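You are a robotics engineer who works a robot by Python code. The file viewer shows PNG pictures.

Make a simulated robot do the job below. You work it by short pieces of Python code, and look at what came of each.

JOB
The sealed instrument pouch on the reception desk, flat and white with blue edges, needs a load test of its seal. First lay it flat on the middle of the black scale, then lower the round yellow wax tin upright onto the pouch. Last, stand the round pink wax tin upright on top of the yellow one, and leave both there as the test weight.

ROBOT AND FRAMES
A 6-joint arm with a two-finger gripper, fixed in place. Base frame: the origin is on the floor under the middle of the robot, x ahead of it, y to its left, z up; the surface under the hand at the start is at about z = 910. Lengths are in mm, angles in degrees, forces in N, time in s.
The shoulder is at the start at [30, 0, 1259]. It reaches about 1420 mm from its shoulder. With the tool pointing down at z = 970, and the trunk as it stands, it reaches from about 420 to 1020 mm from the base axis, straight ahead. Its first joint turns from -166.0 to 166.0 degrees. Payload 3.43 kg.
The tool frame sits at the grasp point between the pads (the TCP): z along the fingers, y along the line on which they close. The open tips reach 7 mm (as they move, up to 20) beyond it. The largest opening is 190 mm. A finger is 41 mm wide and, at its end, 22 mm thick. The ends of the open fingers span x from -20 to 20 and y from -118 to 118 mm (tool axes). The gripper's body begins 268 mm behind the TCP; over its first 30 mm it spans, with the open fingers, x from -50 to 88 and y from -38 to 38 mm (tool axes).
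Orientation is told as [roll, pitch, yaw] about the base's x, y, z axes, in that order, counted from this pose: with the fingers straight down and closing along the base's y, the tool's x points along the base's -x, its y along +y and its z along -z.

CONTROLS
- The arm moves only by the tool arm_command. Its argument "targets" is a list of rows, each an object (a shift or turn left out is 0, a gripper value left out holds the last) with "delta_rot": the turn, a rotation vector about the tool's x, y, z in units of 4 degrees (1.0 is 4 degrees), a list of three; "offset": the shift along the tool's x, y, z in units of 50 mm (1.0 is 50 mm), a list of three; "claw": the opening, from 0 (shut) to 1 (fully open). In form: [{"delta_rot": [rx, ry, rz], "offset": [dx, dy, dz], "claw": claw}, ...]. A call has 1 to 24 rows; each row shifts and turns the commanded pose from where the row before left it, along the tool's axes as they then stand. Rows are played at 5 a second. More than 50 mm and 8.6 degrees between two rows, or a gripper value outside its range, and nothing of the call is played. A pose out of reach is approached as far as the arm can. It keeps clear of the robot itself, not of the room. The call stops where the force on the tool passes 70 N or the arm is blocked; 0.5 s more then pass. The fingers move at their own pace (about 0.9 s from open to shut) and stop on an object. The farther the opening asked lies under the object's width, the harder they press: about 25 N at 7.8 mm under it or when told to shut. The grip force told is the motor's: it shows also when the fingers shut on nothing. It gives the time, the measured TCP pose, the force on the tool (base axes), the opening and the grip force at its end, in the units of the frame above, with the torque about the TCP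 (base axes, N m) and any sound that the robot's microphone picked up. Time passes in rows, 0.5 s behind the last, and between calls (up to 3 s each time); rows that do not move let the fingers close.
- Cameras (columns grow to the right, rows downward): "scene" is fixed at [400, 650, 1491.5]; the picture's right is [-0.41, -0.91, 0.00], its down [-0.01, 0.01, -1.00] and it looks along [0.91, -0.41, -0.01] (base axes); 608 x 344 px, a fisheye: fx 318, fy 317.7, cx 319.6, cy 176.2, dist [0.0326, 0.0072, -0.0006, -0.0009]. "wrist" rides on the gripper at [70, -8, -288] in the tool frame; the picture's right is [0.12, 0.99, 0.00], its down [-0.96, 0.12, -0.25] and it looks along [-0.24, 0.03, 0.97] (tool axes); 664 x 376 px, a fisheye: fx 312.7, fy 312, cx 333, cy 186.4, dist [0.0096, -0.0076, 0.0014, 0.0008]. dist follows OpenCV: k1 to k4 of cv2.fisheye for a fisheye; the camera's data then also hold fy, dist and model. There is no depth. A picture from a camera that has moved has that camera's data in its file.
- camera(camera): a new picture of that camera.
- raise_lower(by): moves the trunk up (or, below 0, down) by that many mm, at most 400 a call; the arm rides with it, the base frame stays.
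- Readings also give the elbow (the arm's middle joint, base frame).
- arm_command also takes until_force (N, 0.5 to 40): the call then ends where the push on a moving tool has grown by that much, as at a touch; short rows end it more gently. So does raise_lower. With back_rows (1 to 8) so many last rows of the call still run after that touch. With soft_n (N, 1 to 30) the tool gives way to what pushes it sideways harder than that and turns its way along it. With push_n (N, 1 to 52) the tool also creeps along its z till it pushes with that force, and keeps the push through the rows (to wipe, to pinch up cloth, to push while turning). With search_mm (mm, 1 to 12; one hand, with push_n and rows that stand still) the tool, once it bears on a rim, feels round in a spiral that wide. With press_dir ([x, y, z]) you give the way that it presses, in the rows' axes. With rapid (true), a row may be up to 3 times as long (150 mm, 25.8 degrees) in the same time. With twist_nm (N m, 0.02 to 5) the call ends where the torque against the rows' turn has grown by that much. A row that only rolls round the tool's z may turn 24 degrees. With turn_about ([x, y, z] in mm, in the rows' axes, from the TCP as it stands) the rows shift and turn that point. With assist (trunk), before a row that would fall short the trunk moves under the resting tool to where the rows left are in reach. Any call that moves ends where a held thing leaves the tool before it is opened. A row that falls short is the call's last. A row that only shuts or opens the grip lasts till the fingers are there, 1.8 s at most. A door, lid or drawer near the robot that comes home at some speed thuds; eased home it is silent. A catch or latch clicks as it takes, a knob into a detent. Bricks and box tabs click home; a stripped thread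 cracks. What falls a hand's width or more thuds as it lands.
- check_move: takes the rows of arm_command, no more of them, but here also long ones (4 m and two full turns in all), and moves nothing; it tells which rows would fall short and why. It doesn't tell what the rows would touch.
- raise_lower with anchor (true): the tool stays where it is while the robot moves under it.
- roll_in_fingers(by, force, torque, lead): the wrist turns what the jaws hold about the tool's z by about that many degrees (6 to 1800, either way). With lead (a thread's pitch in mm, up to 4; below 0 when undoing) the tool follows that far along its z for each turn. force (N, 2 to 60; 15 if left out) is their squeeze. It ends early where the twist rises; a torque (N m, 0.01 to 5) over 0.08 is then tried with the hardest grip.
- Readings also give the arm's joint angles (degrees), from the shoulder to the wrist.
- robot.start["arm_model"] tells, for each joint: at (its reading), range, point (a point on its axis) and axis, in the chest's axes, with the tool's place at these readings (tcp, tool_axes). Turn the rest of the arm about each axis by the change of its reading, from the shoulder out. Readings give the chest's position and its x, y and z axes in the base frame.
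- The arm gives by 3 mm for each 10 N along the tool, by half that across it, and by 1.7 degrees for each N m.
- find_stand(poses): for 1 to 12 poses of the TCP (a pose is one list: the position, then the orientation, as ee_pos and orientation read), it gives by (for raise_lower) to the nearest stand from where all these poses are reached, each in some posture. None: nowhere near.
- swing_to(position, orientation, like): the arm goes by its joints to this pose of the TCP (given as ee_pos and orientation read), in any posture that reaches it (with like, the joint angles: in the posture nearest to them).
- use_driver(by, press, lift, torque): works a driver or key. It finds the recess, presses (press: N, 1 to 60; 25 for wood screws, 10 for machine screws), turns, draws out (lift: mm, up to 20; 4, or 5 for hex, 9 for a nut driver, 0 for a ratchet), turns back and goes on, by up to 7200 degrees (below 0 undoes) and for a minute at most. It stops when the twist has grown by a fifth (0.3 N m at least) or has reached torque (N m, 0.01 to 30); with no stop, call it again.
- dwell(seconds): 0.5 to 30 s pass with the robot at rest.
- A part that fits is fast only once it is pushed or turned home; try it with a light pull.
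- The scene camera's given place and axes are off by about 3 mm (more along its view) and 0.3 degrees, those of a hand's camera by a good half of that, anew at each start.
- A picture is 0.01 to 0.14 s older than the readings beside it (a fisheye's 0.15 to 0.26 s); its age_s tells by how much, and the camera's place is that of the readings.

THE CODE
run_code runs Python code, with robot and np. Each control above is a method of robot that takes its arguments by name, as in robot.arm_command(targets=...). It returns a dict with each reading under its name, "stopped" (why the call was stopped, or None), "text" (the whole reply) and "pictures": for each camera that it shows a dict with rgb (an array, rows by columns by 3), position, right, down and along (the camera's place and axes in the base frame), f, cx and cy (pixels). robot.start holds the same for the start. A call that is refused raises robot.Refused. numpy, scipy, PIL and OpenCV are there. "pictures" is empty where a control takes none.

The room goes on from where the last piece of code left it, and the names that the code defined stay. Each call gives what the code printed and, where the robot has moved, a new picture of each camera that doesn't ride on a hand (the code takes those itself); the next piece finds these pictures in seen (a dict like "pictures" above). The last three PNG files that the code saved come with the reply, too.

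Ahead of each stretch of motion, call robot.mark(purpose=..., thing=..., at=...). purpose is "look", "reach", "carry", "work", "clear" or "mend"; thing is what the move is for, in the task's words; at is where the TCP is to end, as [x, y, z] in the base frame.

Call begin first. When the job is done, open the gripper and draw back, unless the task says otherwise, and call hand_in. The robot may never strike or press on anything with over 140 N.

Request:
begin()

```text
The code runs in /workdir/runs/start0.
clock: 0.0
ee_pos: [659.8, -204.0, 1236.0]
orientation: [0.0, -0.1, 0.0]
ft_force: [0.2, 0.8, -0.1]
ft_torque: [-0.01, 0.0, -0.01]
opening: 190.1
finger_force: 0.0
joint angles: [18.0, 21.0, 0.0, 91.2, 0.0, 67.8, -18.0]
elbow: [264.9, -75.8, 1776.4]
trunk travel left (down, up): [-236.0, 204.0]
chest position: [1.0, -0.4, 1258.4]
chest axes: [[1.0, -0.0002, -0.0007], [0.0002, 1.0, 0.0], [0.0007, 0.0, 1.0]]
at 0 s; pictures: scene
```

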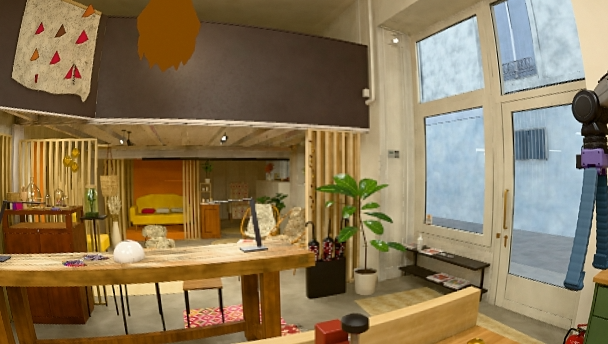

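```python
from PIL import Image
import cv2
s=robot.start
print({k:v for k,v in s.items() if k not in('pictures','text')})
r=robot.camera(camera='wrist')
print(r['text'])
p=r['pictures']['wrist']
print({k:v for k,v in p.items() if k!='rgb'})
Image.fromarray(p['rgb']).resize((1992,1128),Image.LANCZOS).save('w0.png')
W0=p
p=s['pictures']['scene']; S0=p
print({k:v for k,v in p.items() if k!='rgb'})
Image.fromarray(p['rgb']).resize((1824,1032),Image.LANCZOS).save('s0.png')
```

```text
{'stopped': None, 'clock': 0.0, 'ee_pos': [659.8, -204.0, 1236.0], 'orientation': [0.0, -0.1, 0.0], 'ft_force': [0.2, 0.8, -0.1], 'ft_torque': [-0.01, 0.0, -0.01], 'opening': 190.1, 'finger_force': 0.0, 'joint angles': [18.0, 21.0, 0.0, 91.2, 0.0, 67.8, -18.0], 'elbow': [264.9, -75.8, 1776.4], 'trunk travel left (down, up)': [-236.0, 204.0], 'chest position': [1.0, -0.4, 1258.4], 'chest axes': [[1.0, -0.0002, -0.0007], [0.0002, 1.0, 0.0], [0.0007, 0.0, 1.0]], 'arm_model': {'at': [17.96, 20.97, 0.0, 91.22, 0.0, 67.81, -17.96], 'range': [[-164.0, 164.0], [-84.0, 118.0], [0.0, 0.0], [2.0, 147.0], [-164.0, 164.0], [-115.0, 115.0], [-172.0, 172.0]], 'point': [[29.2, 0.0, -176.5], [29.1, 0.0, 1.5], [87.2, -18.9, 161.2], [262.7, -75.8, 517.8], [400.1, -120.4, 507.6], [657.7, -203.9, 397.4], [657.7, -203.9, 327.4]], 'axis': [[0.0007, 0.0, -1.0], [0.3084, 0.9512, 0.0002], [0.0, 0.0, 0.0], [0.3084, 0.9512, 0.0002], [0.8811, -0.2856, -0.377], [0.3084, 0.9513, 0.0002], [0.0007, -0.0001, -1.0]], 'slides': [False, False, False, False, False, False, False], 'tcp': [658.0, -203.9, -17.6], 'tool_axes': [[-1.0, 0.0001, -0.0007], [0.0001, 1.0, -0.0001], [0.0007, -0.0001, -1.0]]}}
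taken
{'position': array([ 589.8, -212.3, 1525. ]), 'right': array([-1.188e-01,  9.929e-01, -1.000e-04]), 'down': array([0.9623, 0.1151, 0.2463]), 'along': array([ 0.2445,  0.0292, -0.9692]), 'f': 312.7, 'cx': 333.0, 'cy': 186.4, 'fy': 312.0, 'dist': array([ 0.0096, -0.0076,  0.0014,  0.0008]), 'model': 'fisheye', 'age_s': 0.226}
{'position': array([ 400. ,  650. , 1491.5]), 'right': array([-0.4137, -0.9104,  0.    ]), 'down': array([-0.011 ,  0.005 , -0.9999]), 'along': array([ 0.9104, -0.4137, -0.012 ]), 'f': 318.0, 'cx': 319.6, 'cy': 176.2, 'fy': 317.7, 'dist': array([ 0.0326,  0.0072, -0.0006, -0.0009]), 'model': 'fisheye', 'age_s': 0.243}
at 0 s; pictures: w0.png, s0.png
```

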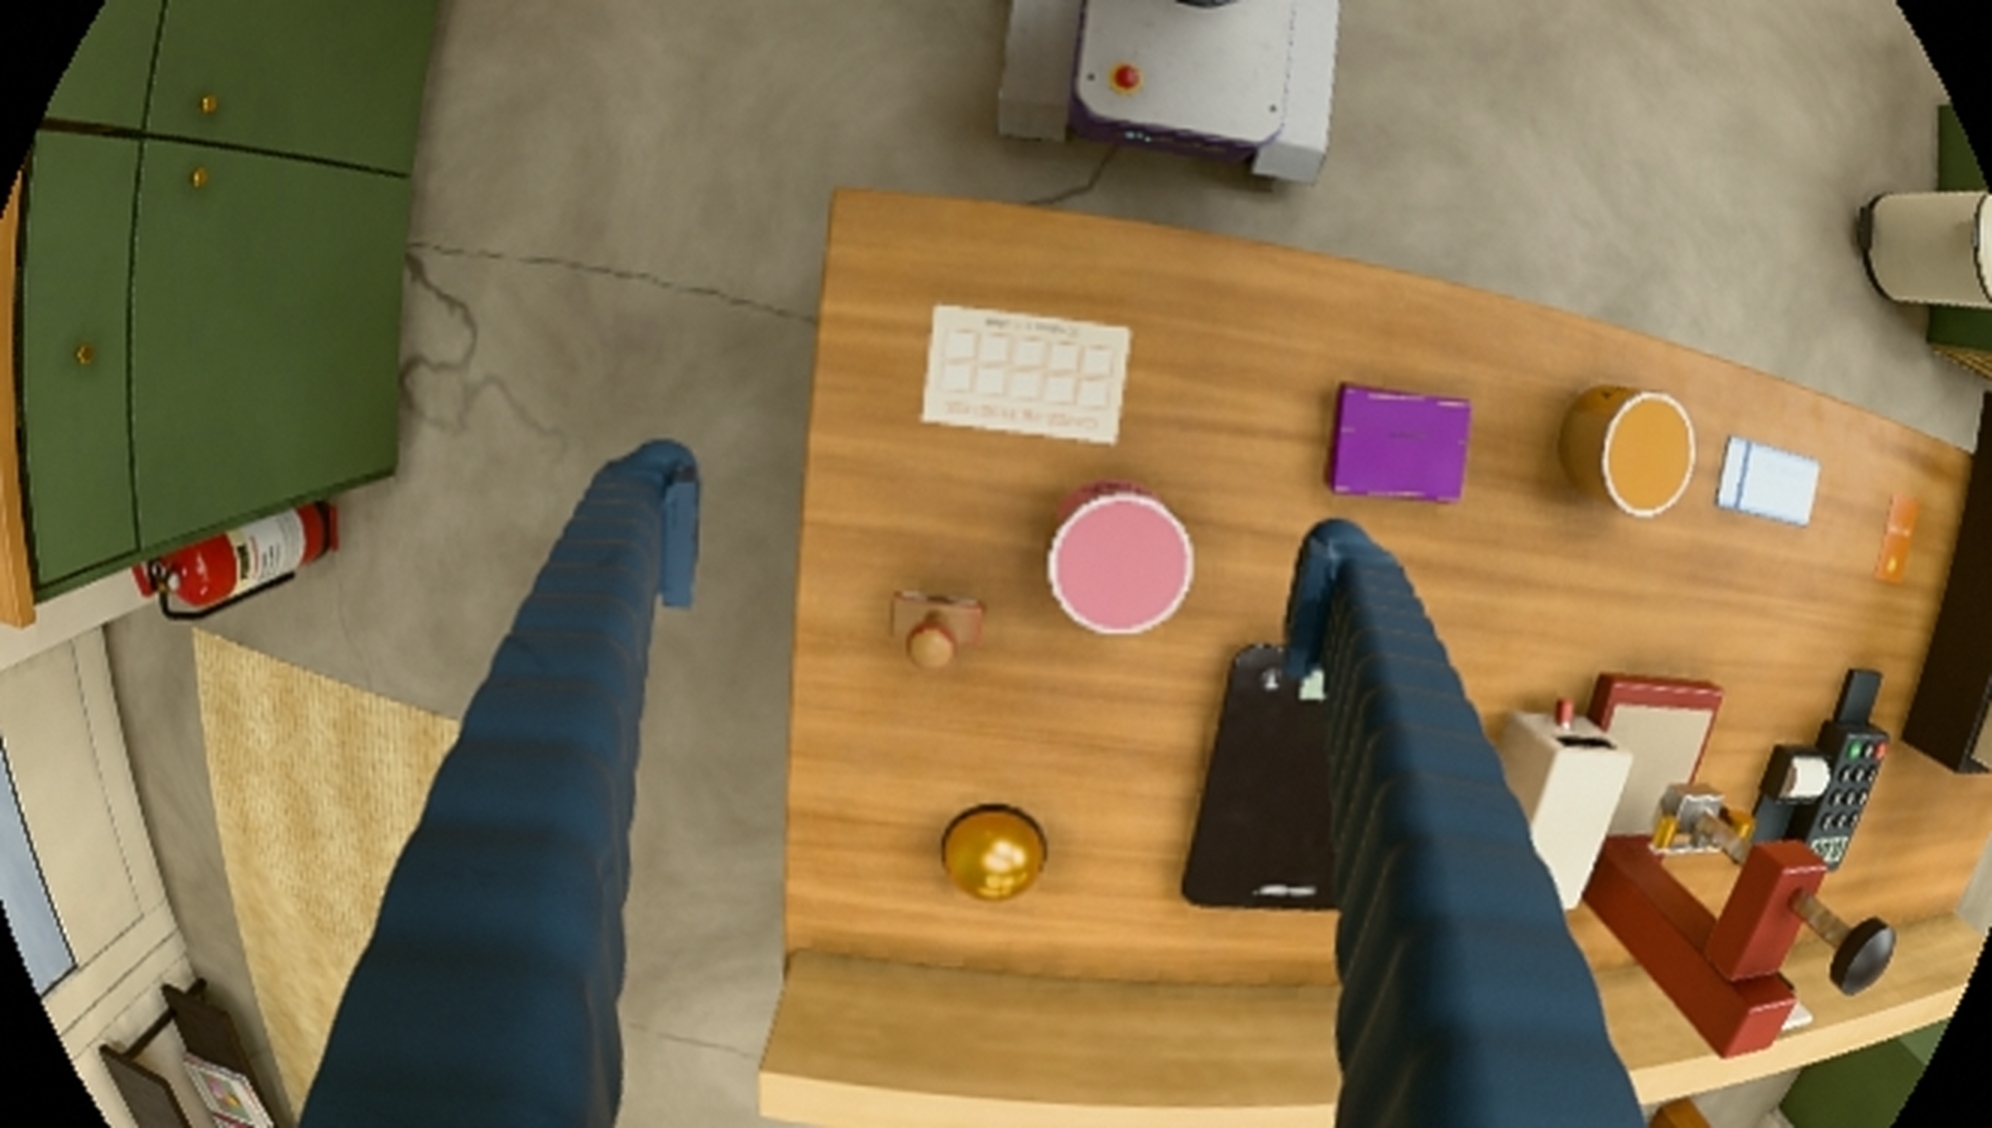

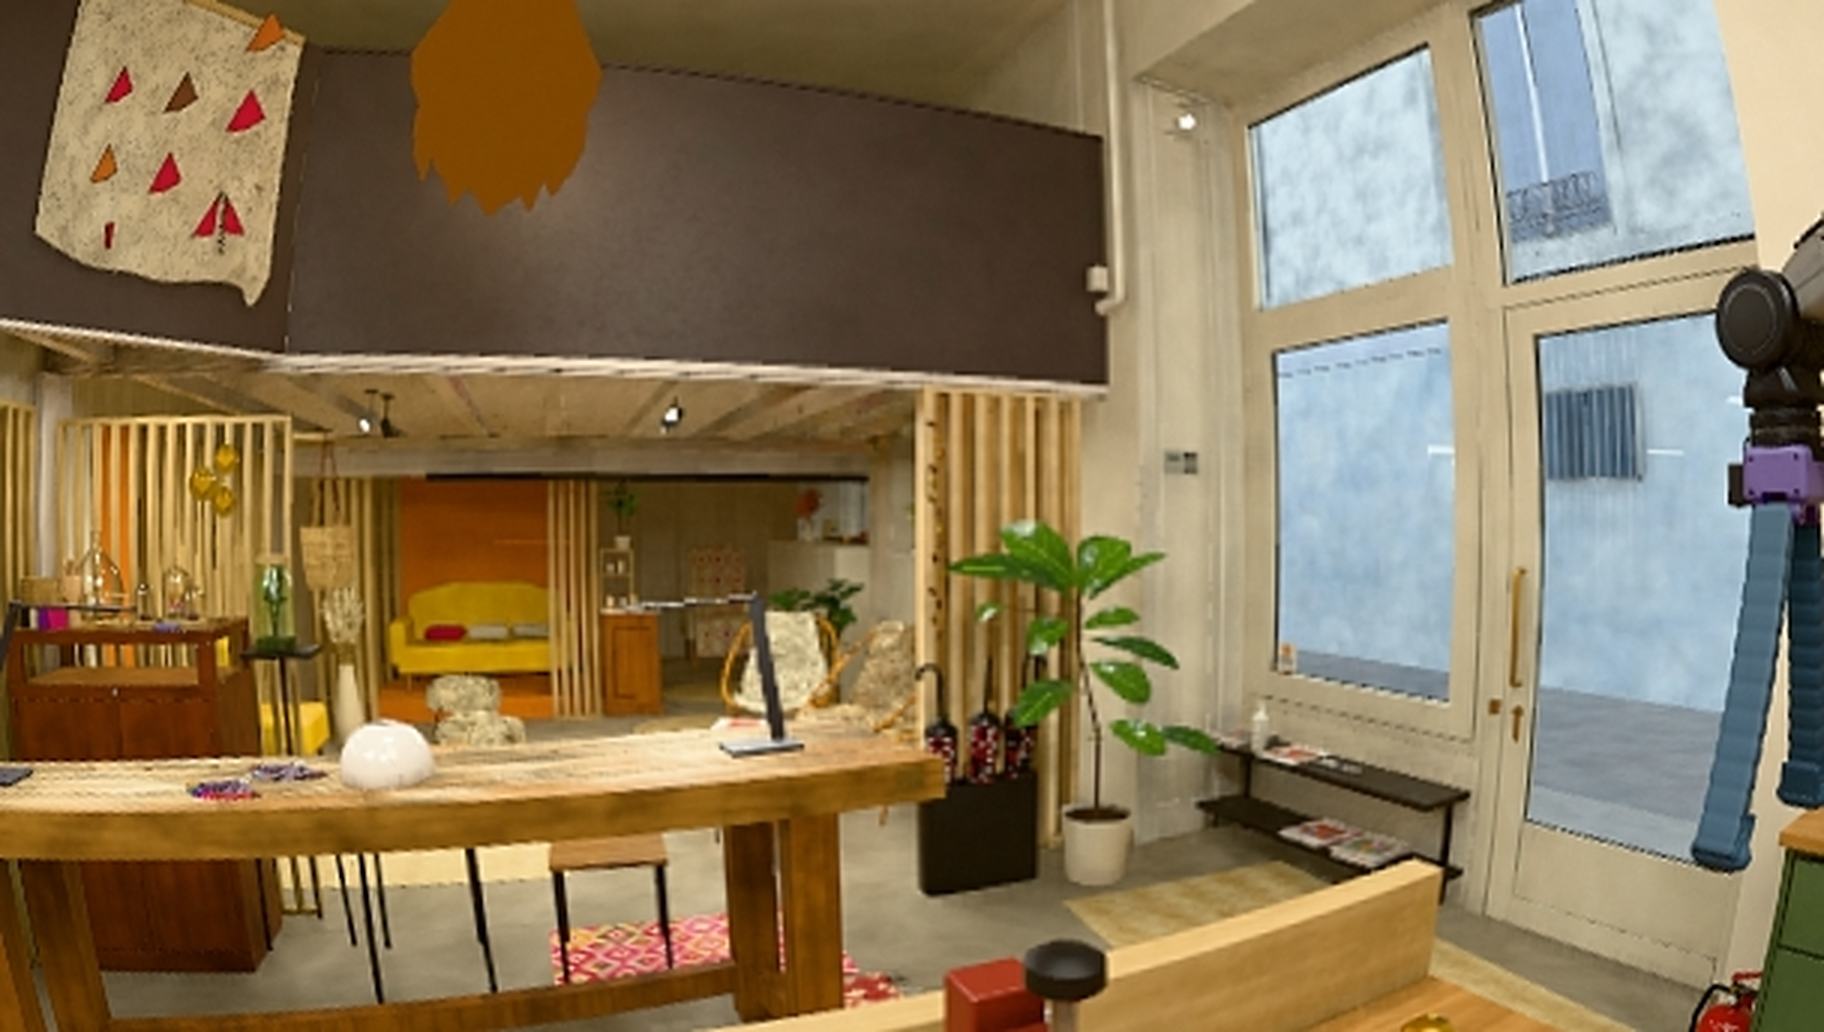

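```python
from scipy.spatial.transform import Rotation as Rot
def ray(p,u,v):
    K=np.array([[p['f'],0,p['cx']],[0,p['fy'],p['cy']],[0,0,1.]])
    q=cv2.fisheye.undistortPoints(np.array([[[u,v]]],float),K,np.array(p['dist'],float))[0,0]
    d=q[0]*np.array(p['right'])+q[1]*np.array(p['down'])+np.array(p['along'])
    return d/np.linalg.norm(d)
def hit(p,u,v,z):
    d=ray(p,u,v);o=np.array(p['position'])
    return o+d*(z-o[2])/d[2]
def proj(p,X):
    X=np.atleast_2d(np.array(X,float))-np.array(p['position'])
    c=np.stack([X@np.array(p['right']),X@np.array(p['down']),X@np.array(p['along'])],1)
    r=np.hypot(c[:,0],c[:,1]);th=np.arctan2(r,c[:,2]);k=p['dist']
    td=th*(1+k[0]*th**2+k[1]*th**4+k[2]*th**6+k[3]*th**8)
    s=td/np.maximum(r,1e-9)
    return np.stack([p['cx']+p['f']*c[:,0]*s,p['cy']+p['fy']*c[:,1]*s],1)
def ortho(p,x0,x1,y0,y1,z,sc=2,grid=50,name=None):
    # picture: right=+y, down=+x
    xs=np.arange(x0,x1,1/sc);ys=np.arange(y0,y1,1/sc)
    Y,X=np.meshgrid(ys,xs)
    uv=proj(p,np.stack([X.ravel(),Y.ravel(),np.full(X.size,z)],1)).astype(np.float32)
    im=cv2.remap(p['rgb'],uv[:,0].reshape(X.shape),uv[:,1].reshape(X.shape),cv2.INTER_CUBIC)
    im=im.copy()
    if grid:
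        for x in np.arange(np.ceil(x0/grid)*grid,x1,grid):
            r=int(round((x-x0)*sc)); cv2.putText(im,str(int(x)),(2,r-2),0,0.45,(0,255,255),1)
            for y in np.arange(np.ceil(y0/grid)*grid,y1,grid):
                c=int(round((y-y0)*sc)); cv2.drawMarker(im,(c,r),(0,255,255),0,7,1)
        for y in np.arange(np.ceil(y0/grid)*grid,y1,grid):
            c=int(round((y-y0)*sc)); cv2.putText(im,str(int(y)),(c+2,12),0,0.45,(0,255,255),1)
    if name: Image.fromarray(im).save(name)
    return im
def crop(p,u0,v0,u1,v1,k,name):
    im=Image.fromarray(p['rgb'][v0:v1,u0:u1]).resize(((u1-u0)*k,(v1-v0)*k),Image.BICUBIC); im.save(name)
ortho(W0,400,1050,-400,600,910,sc=1.8,name='o0.png')
crop(W0,500,110,650,210,10,'c0.png')
crop(W0,330,140,480,320,7,'c1.png')
```

```text
at 0 s; pictures: o0.png, c0.png, c1.png
```

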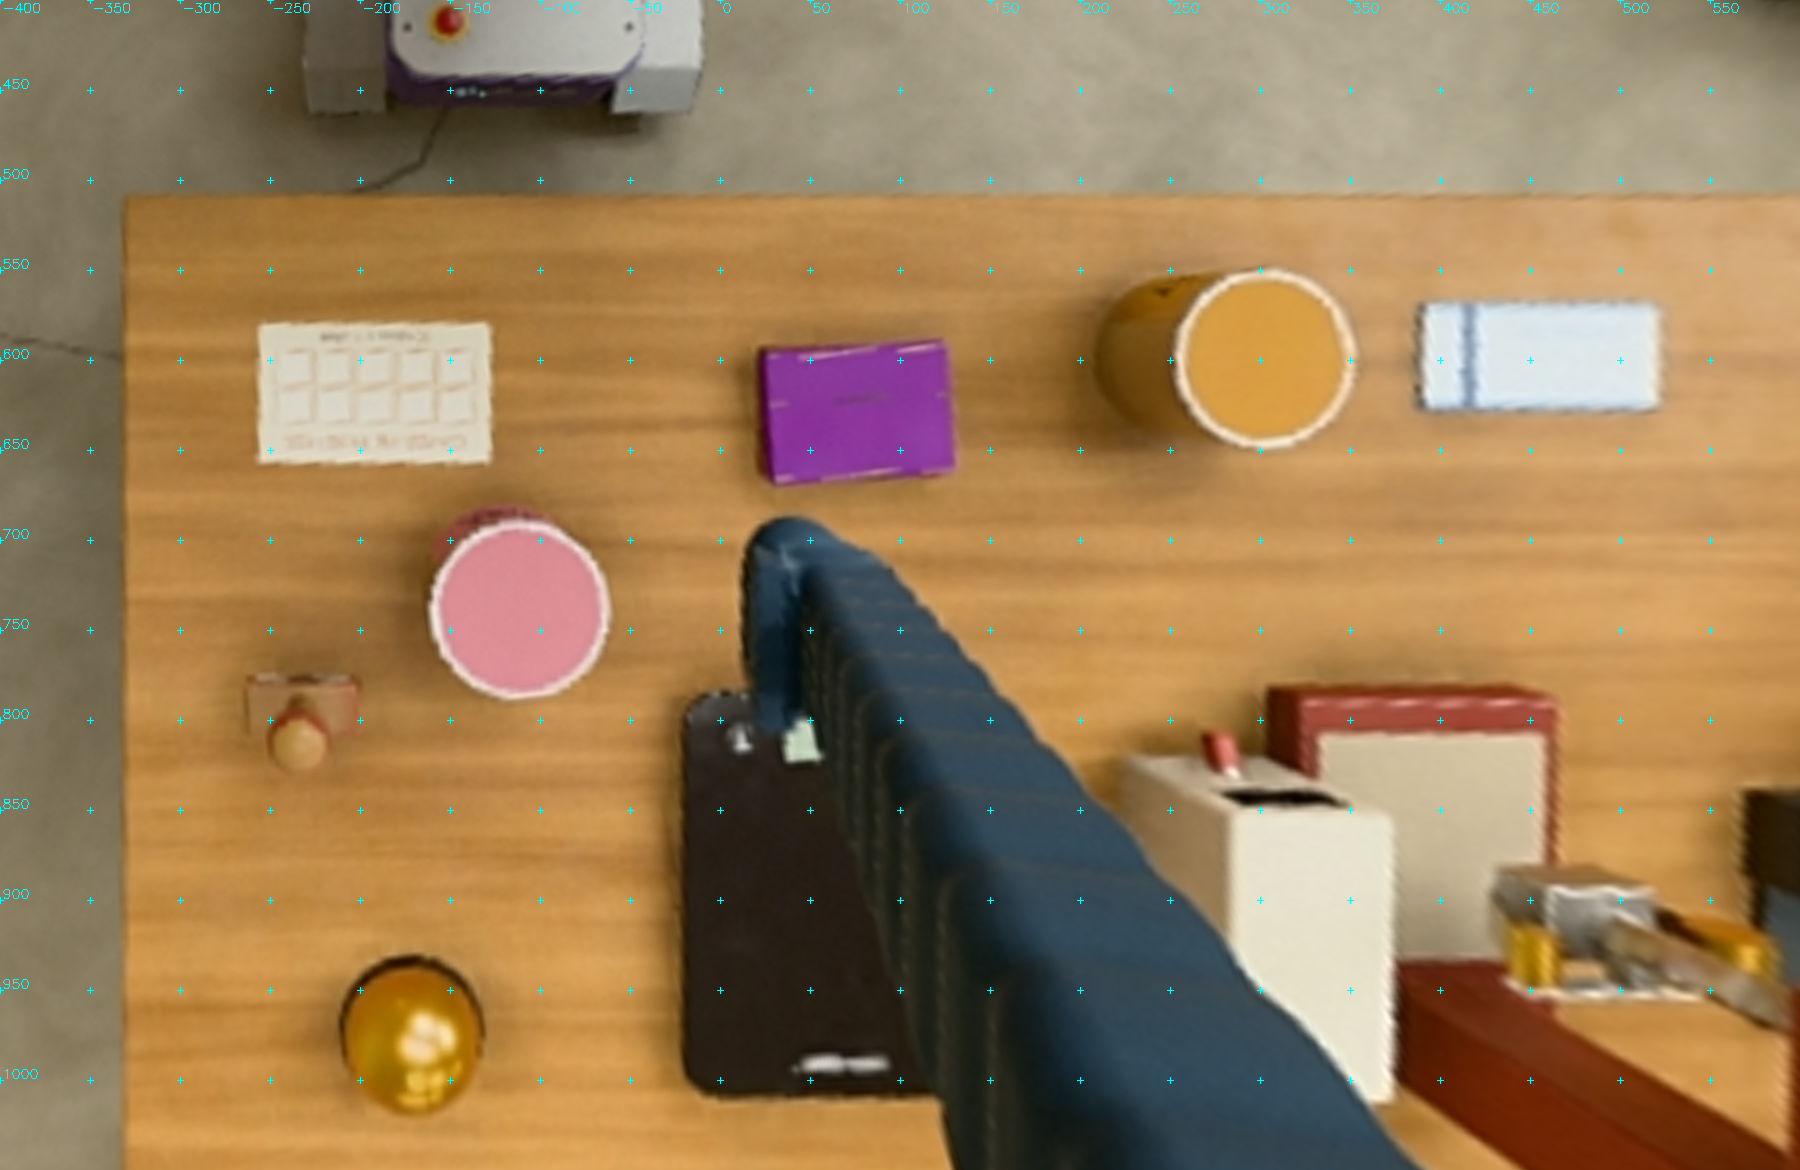

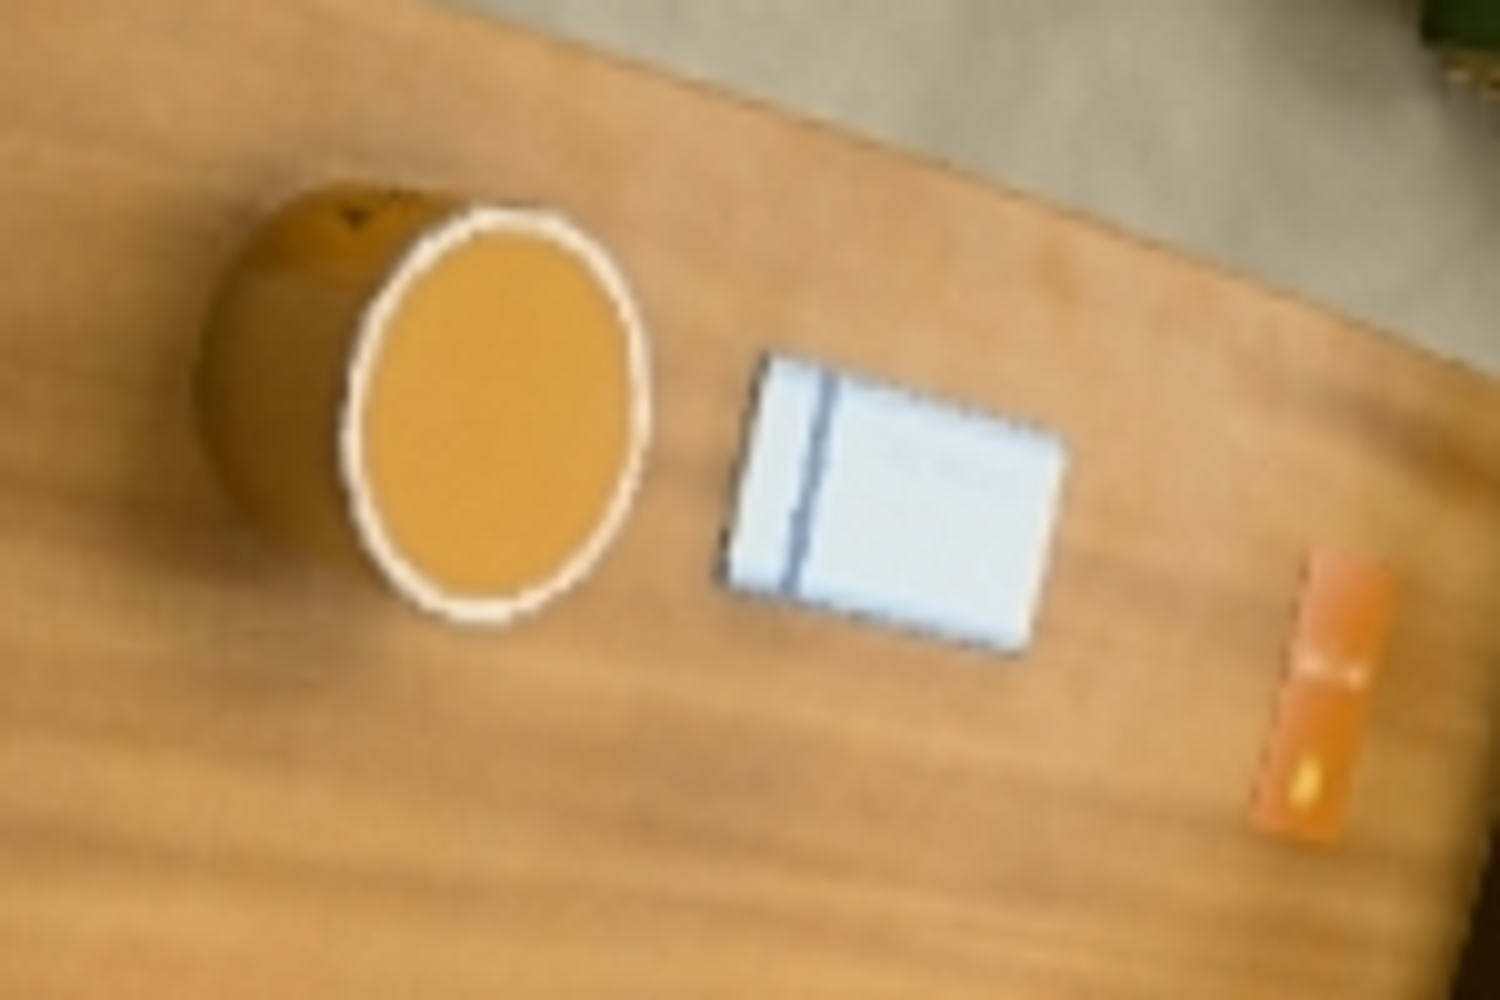

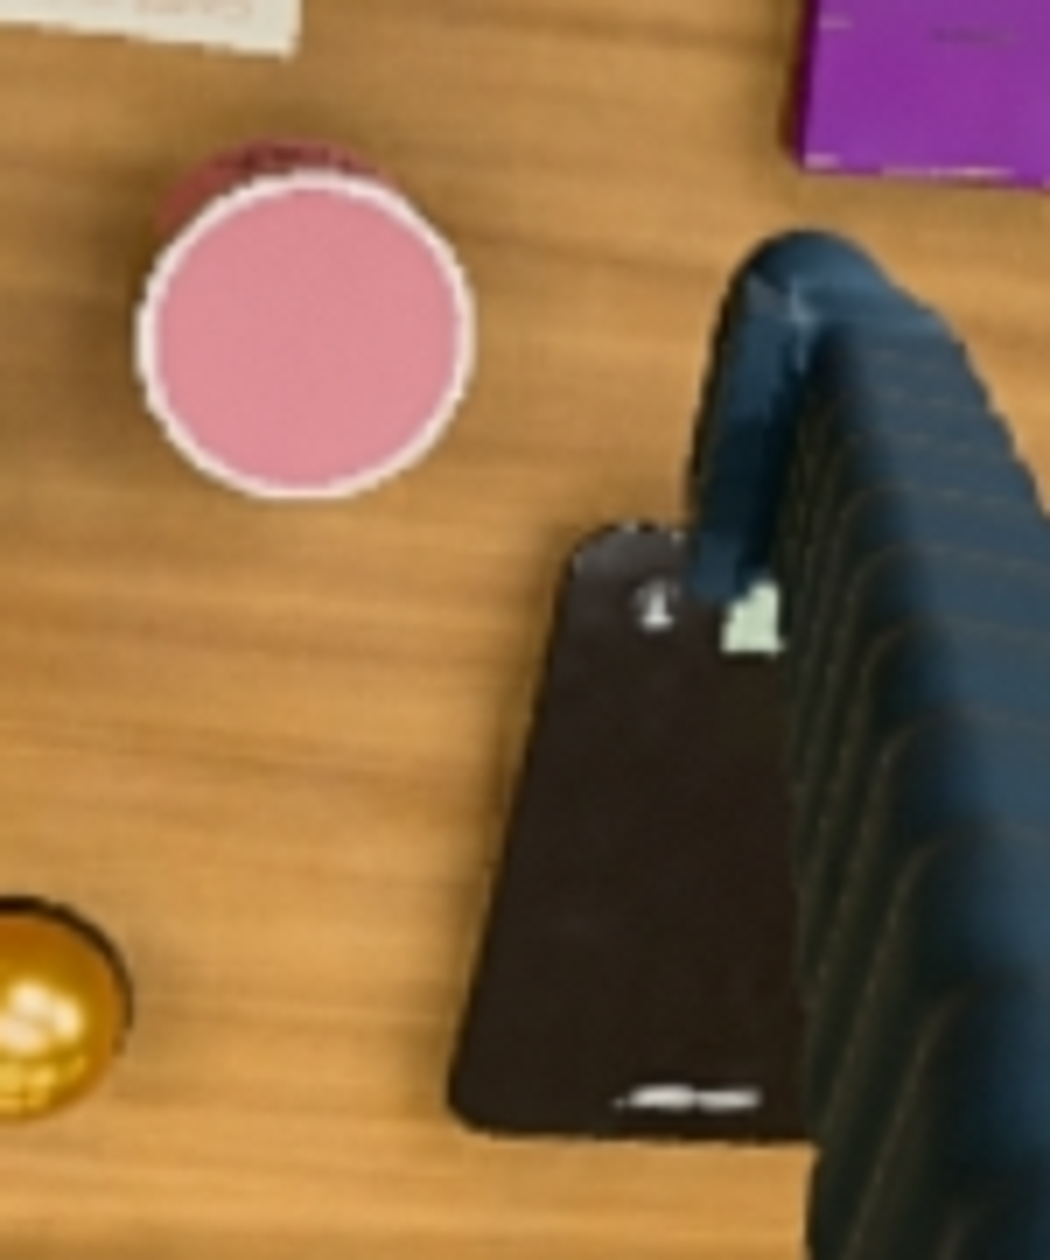

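```python
from scipy.spatial.transform import Slerp
from scipy.interpolate import CubicSpline
R0=np.diag([-1.,1,-1])
def Rof(o): return Rot.from_euler('xyz',o,degrees=True).as_matrix()@R0
st={'pos':np.array(s['ee_pos']),'ori':np.array(s['orientation']),'claw':1.0}
def rows_from(P,Rs,C=None):
    rows=[]
    for i in range(1,len(P)):
        Rp=Rs[i-1]
        row={'offset':(Rp.T@(P[i]-P[i-1])/50).tolist(),'delta_rot':(Rot.from_matrix(Rp.T@Rs[i]).as_rotvec(degrees=True)/4).tolist()}
        if C is not None: row['claw']=float(np.clip(C[i],0,1))
        rows.append(row)
    return rows
def poly(pts,rad=40):
    # polyline with rounded corners, densely sampled
    pts=[np.array(q,float) for q in pts]; out=[pts[0]]
    for i in range(1,len(pts)-1):
        a,b,c=pts[i-1],pts[i],pts[i+1]
        la,lc=np.linalg.norm(a-b),np.linalg.norm(c-b)
        A=b+(a-b)/la*min(rad,la*0.5);Cc=b+(c-b)/lc*min(rad,lc*0.5)
        for t in np.linspace(0,1,20): out.append((1-t)**2*A+2*t*(1-t)*b+t*t*Cc)
    out.append(pts[-1]); return np.array(out)
def plan(pts,ori=None,opening=None,step=40,rad=40,rot_span=(0,1),claw_span=(0,1),nmin=2,ease=True):
    D=poly([st['pos']]+list(pts),rad)
    L=np.r_[0,np.cumsum(np.linalg.norm(np.diff(D,axis=0),axis=1))]
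    Ra=Rof(st['ori']);Rb=Ra if ori is None else Rof(ori)
    sl=Slerp([0,1],Rot.from_matrix([Ra,Rb]))
    for n in range(nmin,60):
        w=np.ones(n)
        if ease and n>=3:
            w[0]=w[-1]=0.45
            if n>=6: w[1]=w[-2]=0.8
        t=np.r_[0,np.cumsum(w)]/w.sum()
        P=np.stack([np.interp(t*L[-1],L,D[:,k]) for k in range(3)],1)
        tr=np.clip((t-rot_span[0])/(rot_span[1]-rot_span[0]),0,1)
        Rs=sl(tr).as_matrix()
        C=None
        if opening is not None:
            tc=np.clip((t-claw_span[0])/(claw_span[1]-claw_span[0]),0,1)
            C=st['claw']+(opening/190-st['claw'])*tc
        rows=rows_from(P,Rs,C)
        if max(np.linalg.norm(r['offset'])*50 for r in rows)<=step and max(np.linalg.norm(r['delta_rot'])*4 for r in rows)<=8: break
    return rows
def run(rows,**kw):
    r=robot.arm_command(targets=rows,**kw)
    st['pos']=np.array(r['ee_pos']);st['ori']=np.array(r['orientation'])
    for q in rows:
        if 'claw' in q: st['claw']=q['claw']
    print(r['text']); return r
def wrist(name=None,k=3):
    p=robot.camera(camera='wrist')['pictures']['wrist']
    if name: Image.fromarray(p['rgb']).resize((664*k,376*k),Image.LANCZOS).save(name)
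    return p
def wavg(n=6,name=None,k=3):
    ps=[robot.camera(camera='wrist')['pictures']['wrist'] for _ in range(n)]
    p=dict(ps[-1]); p['rgb']=np.mean([q['rgb'].astype(float) for q in ps[1:]],0).round().astype(np.uint8)
    if name: Image.fromarray(p['rgb']).resize((664*k,376*k),Image.LANCZOS).save(name)
    return p
print(robot.find_stand(poses=[[598,452,930,0,0,90],[598,452,1050,0,0,90],[890,55,950,0,0,0],[890,55,1200,0,0,0],[600,253,950,0,0,30],[724,-120,950,0,0,0]])['text'])
rows=plan([[598,452,1040]],[0,0,90],95,step=48);print(len(rows))
print(robot.check_move(targets=rows)['text'])
```

```text
by: 100.0
16
every row is in reach
at 0 s; pictures: scene
```

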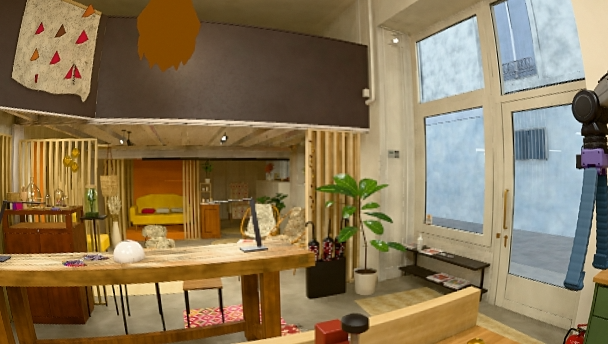

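```python
for ps in [[598,452,930,0,0,90],[598,452,1050,0,0,90],[890,55,950,0,0,0],[890,55,1100,0,0,0],[890,55,1150,0,0,0],[890,55,1200,0,0,0],[910,55,1120,0,0,0],[600,253,950,0,0,30],[724,-120,950,0,0,0]]:
    print(ps,robot.find_stand(poses=[ps])['text'])
```

```text
[598, 452, 930, 0, 0, 90] by: 0.0
[598, 452, 1050, 0, 0, 90] by: 0.0
[890, 55, 950, 0, 0, 0] by: 0.0
[890, 55, 1100, 0, 0, 0] by: 200.0
[890, 55, 1150, 0, 0, 0] by: 200.0
[890, 55, 1200, 0, 0, 0] by: 200.0
[910, 55, 1120, 0, 0, 0] by: 200.0
[600, 253, 950, 0, 0, 30] by: 0.0
[724, -120, 950, 0, 0, 0] by: 0.0
at 0 s; pictures: scene
```

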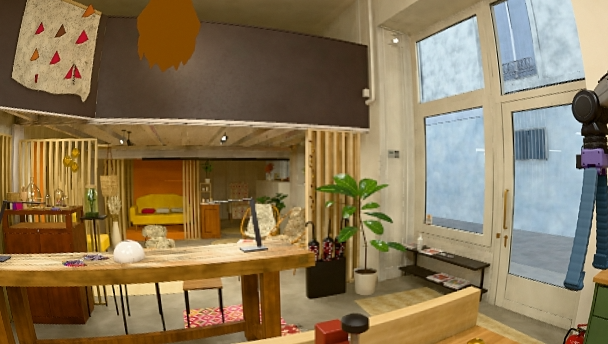

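```python
for ps in [[890,55,1000],[890,55,1050],[890,55,1100],[890,55,1150],[910,55,1130]]:
    print(ps,robot.check_move(targets=plan([ps],[0,0,0],step=48))['text'])
```

```text
[890, 55, 1000] every row is in reach
[890, 55, 1050] every row is in reach
[890, 55, 1100] every row is in reach
[890, 55, 1150] every row is in reach
[910, 55, 1130] every row is in reach
at 0 s; pictures: scene
```

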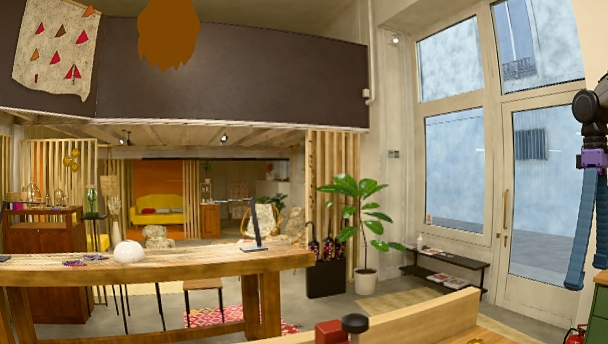

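```python
Rt=Rof(s['orientation']);T0=np.array(s['ee_pos'])
CT={k:Rt.T@np.array(W0[k]) for k in('right','down','along')};CT['position']=Rt.T@(W0['position']-T0)
def virt(pos,ori):
    R=Rof(ori);p=dict(W0)
    for k in('right','down','along'):p[k]=R@CT[k]
    p['position']=np.array(pos)+R@CT['position'];return p
W0a=wavg(8)
v=virt([630,110,1150],[0,0,43])
print(proj(v,[[785,-20,930],[785,135,930],[1000,-20,930],[1000,135,930],[598,452,915],[600,253,968],[724,-120,968]]).round())
robot.mark(purpose='reach',thing='sealed instrument pouch',at=[598,452,931])
r=run(plan([[630,110,1150]],[0,0,43],150,step=48))
W1=wavg(8,'w1.png')
ortho(W1,480,1080,-250,600,910,sc=2,name='o1.png')
```

```text
[[215. 154.]
 [275. 220.]
 [148. 226.]
 [201. 282.]
 [454. 272.]
 [404. 211.]
 [194.  86.]]
clock: 3.4
ee_pos: [628.3, 109.3, 1154.8]
orientation: [0.4, 0.0, 43.3]
ft_force: [-0.2, -0.2, -1.2]
ft_torque: [0.0, 0.0, -0.01]
opening: 149.3
finger_force: 0.0
joint angles: [-10.3, 19.3, 0.0, 105.7, 0.2, 55.1, -33.0]
elbow: [256.2, 40.1, 1781.4]
joints allow a turn about the tool's z of: [200.0, -140.0]
trunk travel left (down, up): [-236.0, 204.0]
chest position: [0.8, -0.4, 1258.4]
chest axes: [[1.0, -0.0001, -0.0005], [0.0001, 1.0, 0.0], [0.0005, 0.0, 1.0]]
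at 3 s; pictures: scene, w1.png, o1.png
```

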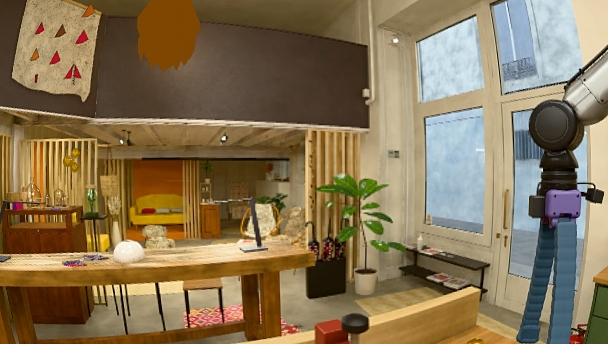

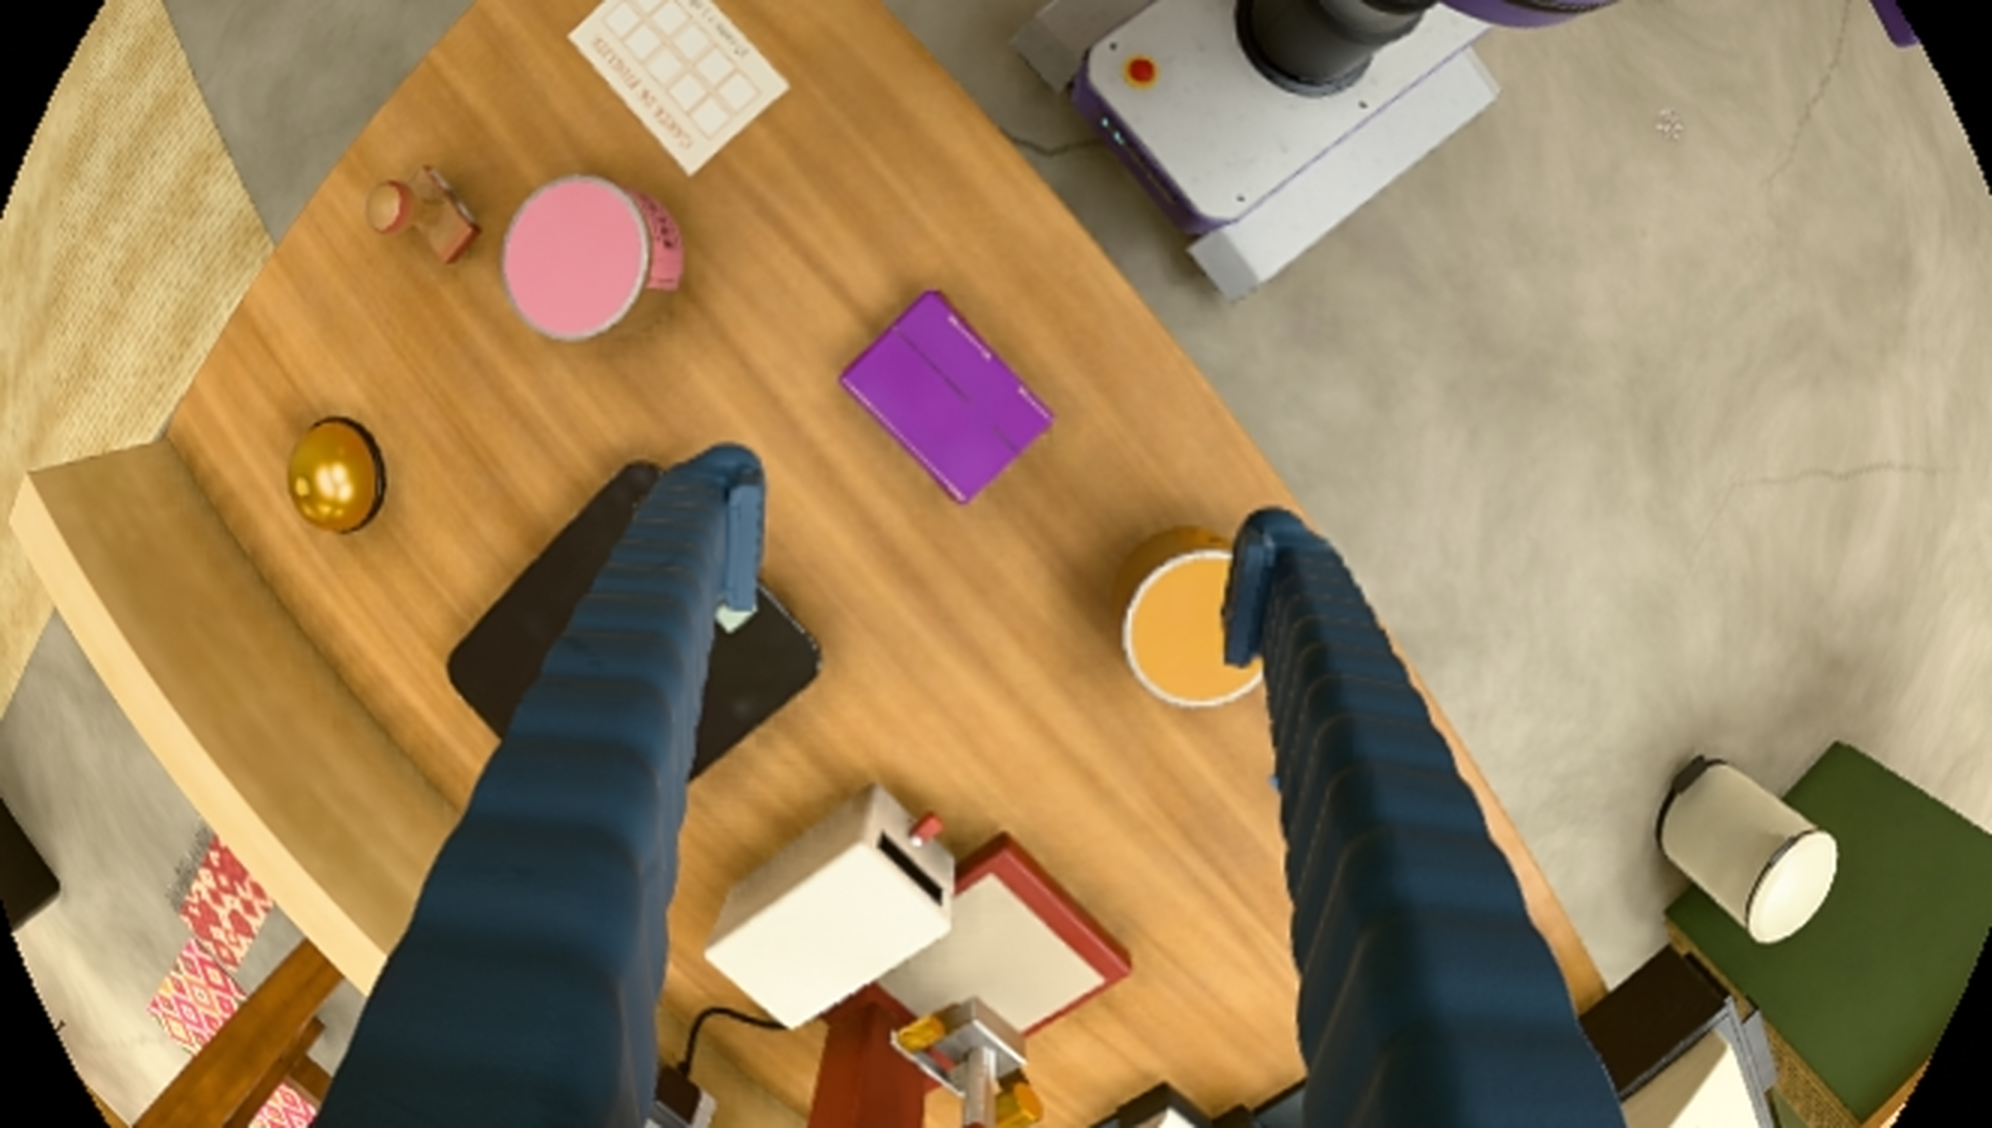

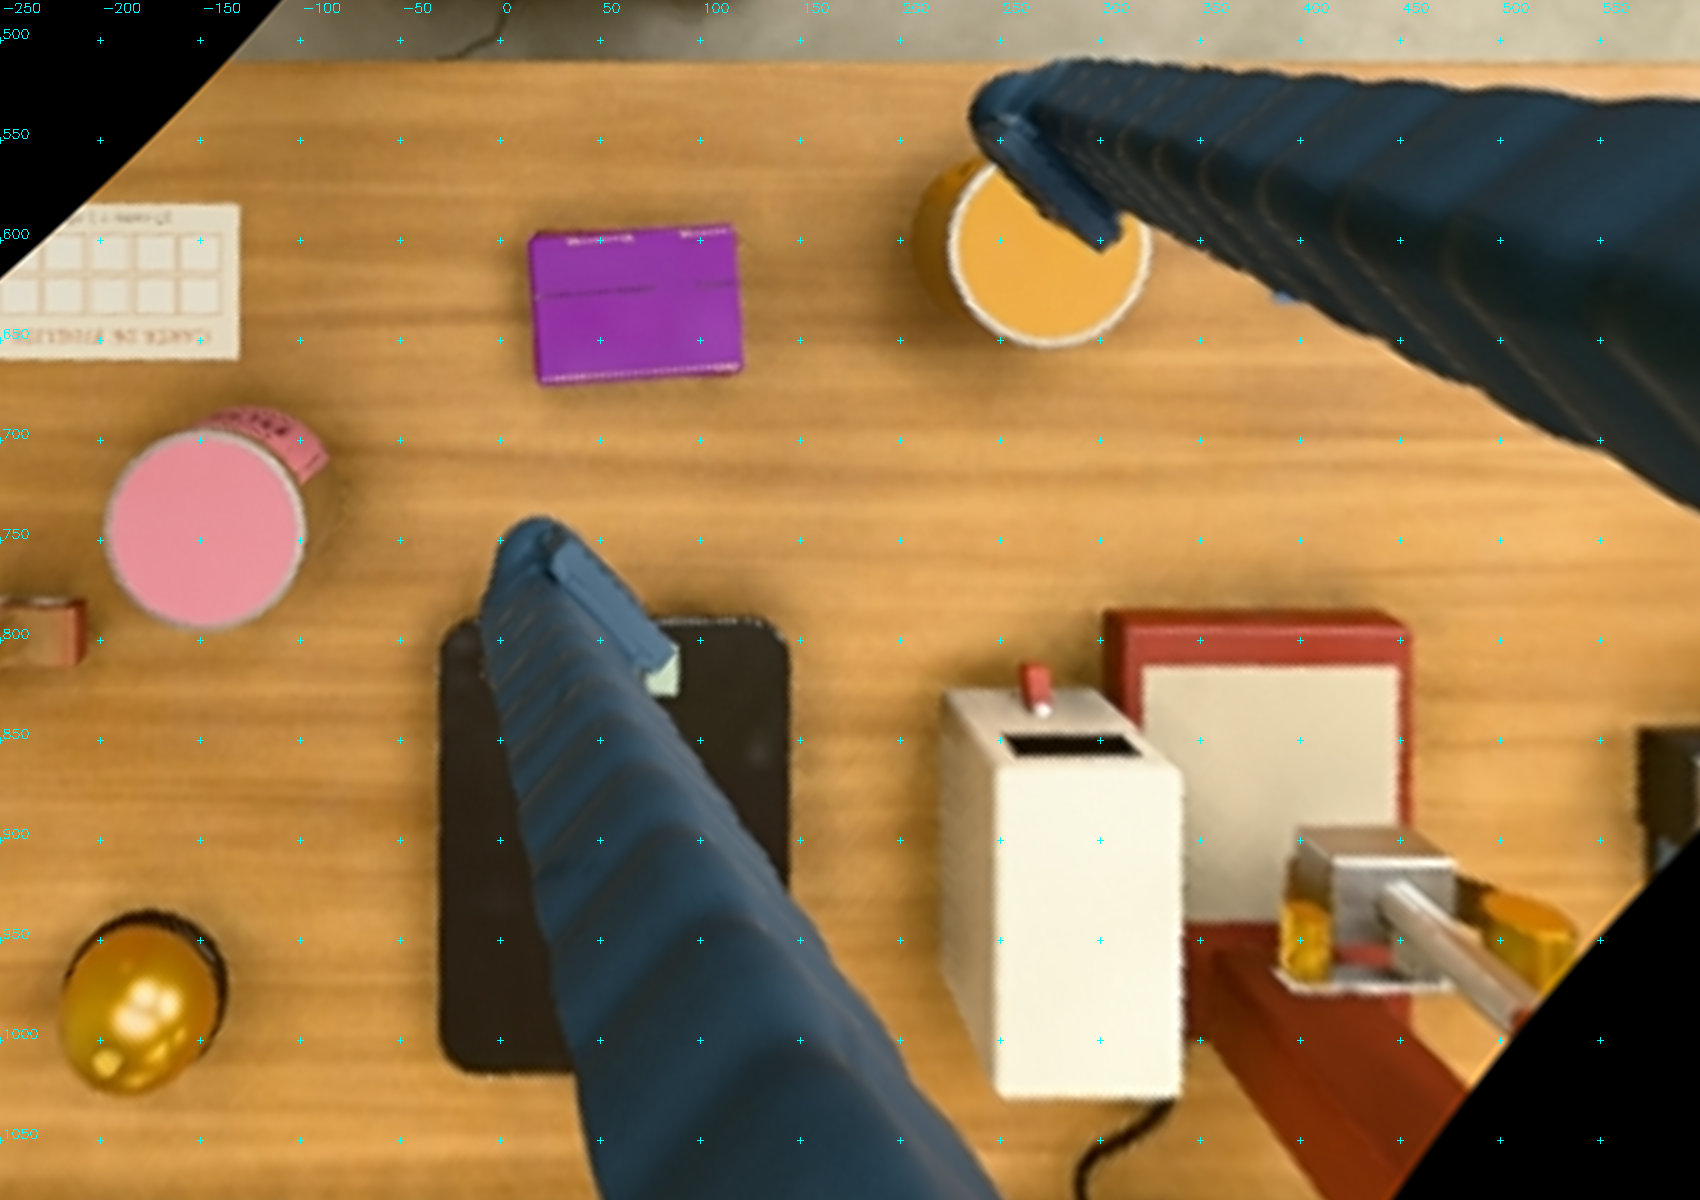

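```python
def tri(obs):
    A=np.zeros((3,3));b=np.zeros(3)
    for p,d in obs:
        M=np.eye(3)-np.outer(d,d);A+=M;b+=M@np.array(p['position'])
    X=np.linalg.solve(A,b)
    return X.round(1),[round(float(np.linalg.norm(np.cross(X-p['position'],d))),1) for p,d in obs]
def dvia(p,x,y,z=910):
    d=np.array([x,y,z])-p['position'];return (p,d/np.linalg.norm(d))
a=ortho(W0a,560,810,-270,-40,910,sc=4,grid=20);b=ortho(W1,560,810,-270,-40,910,sc=4,grid=20)
Image.fromarray(np.hstack([a,b])).save('a.png')
a=ortho(W0a,770,1030,-50,180,910,sc=4,grid=20);b=ortho(W1,770,1030,-50,180,910,sc=4,grid=20)
Image.fromarray(np.hstack([a,b])).save('b.png')
print(W1['position'])
```

```text
[ 583.8   54.5 1442.2]
at 3 s; pictures: a.png, b.png
```

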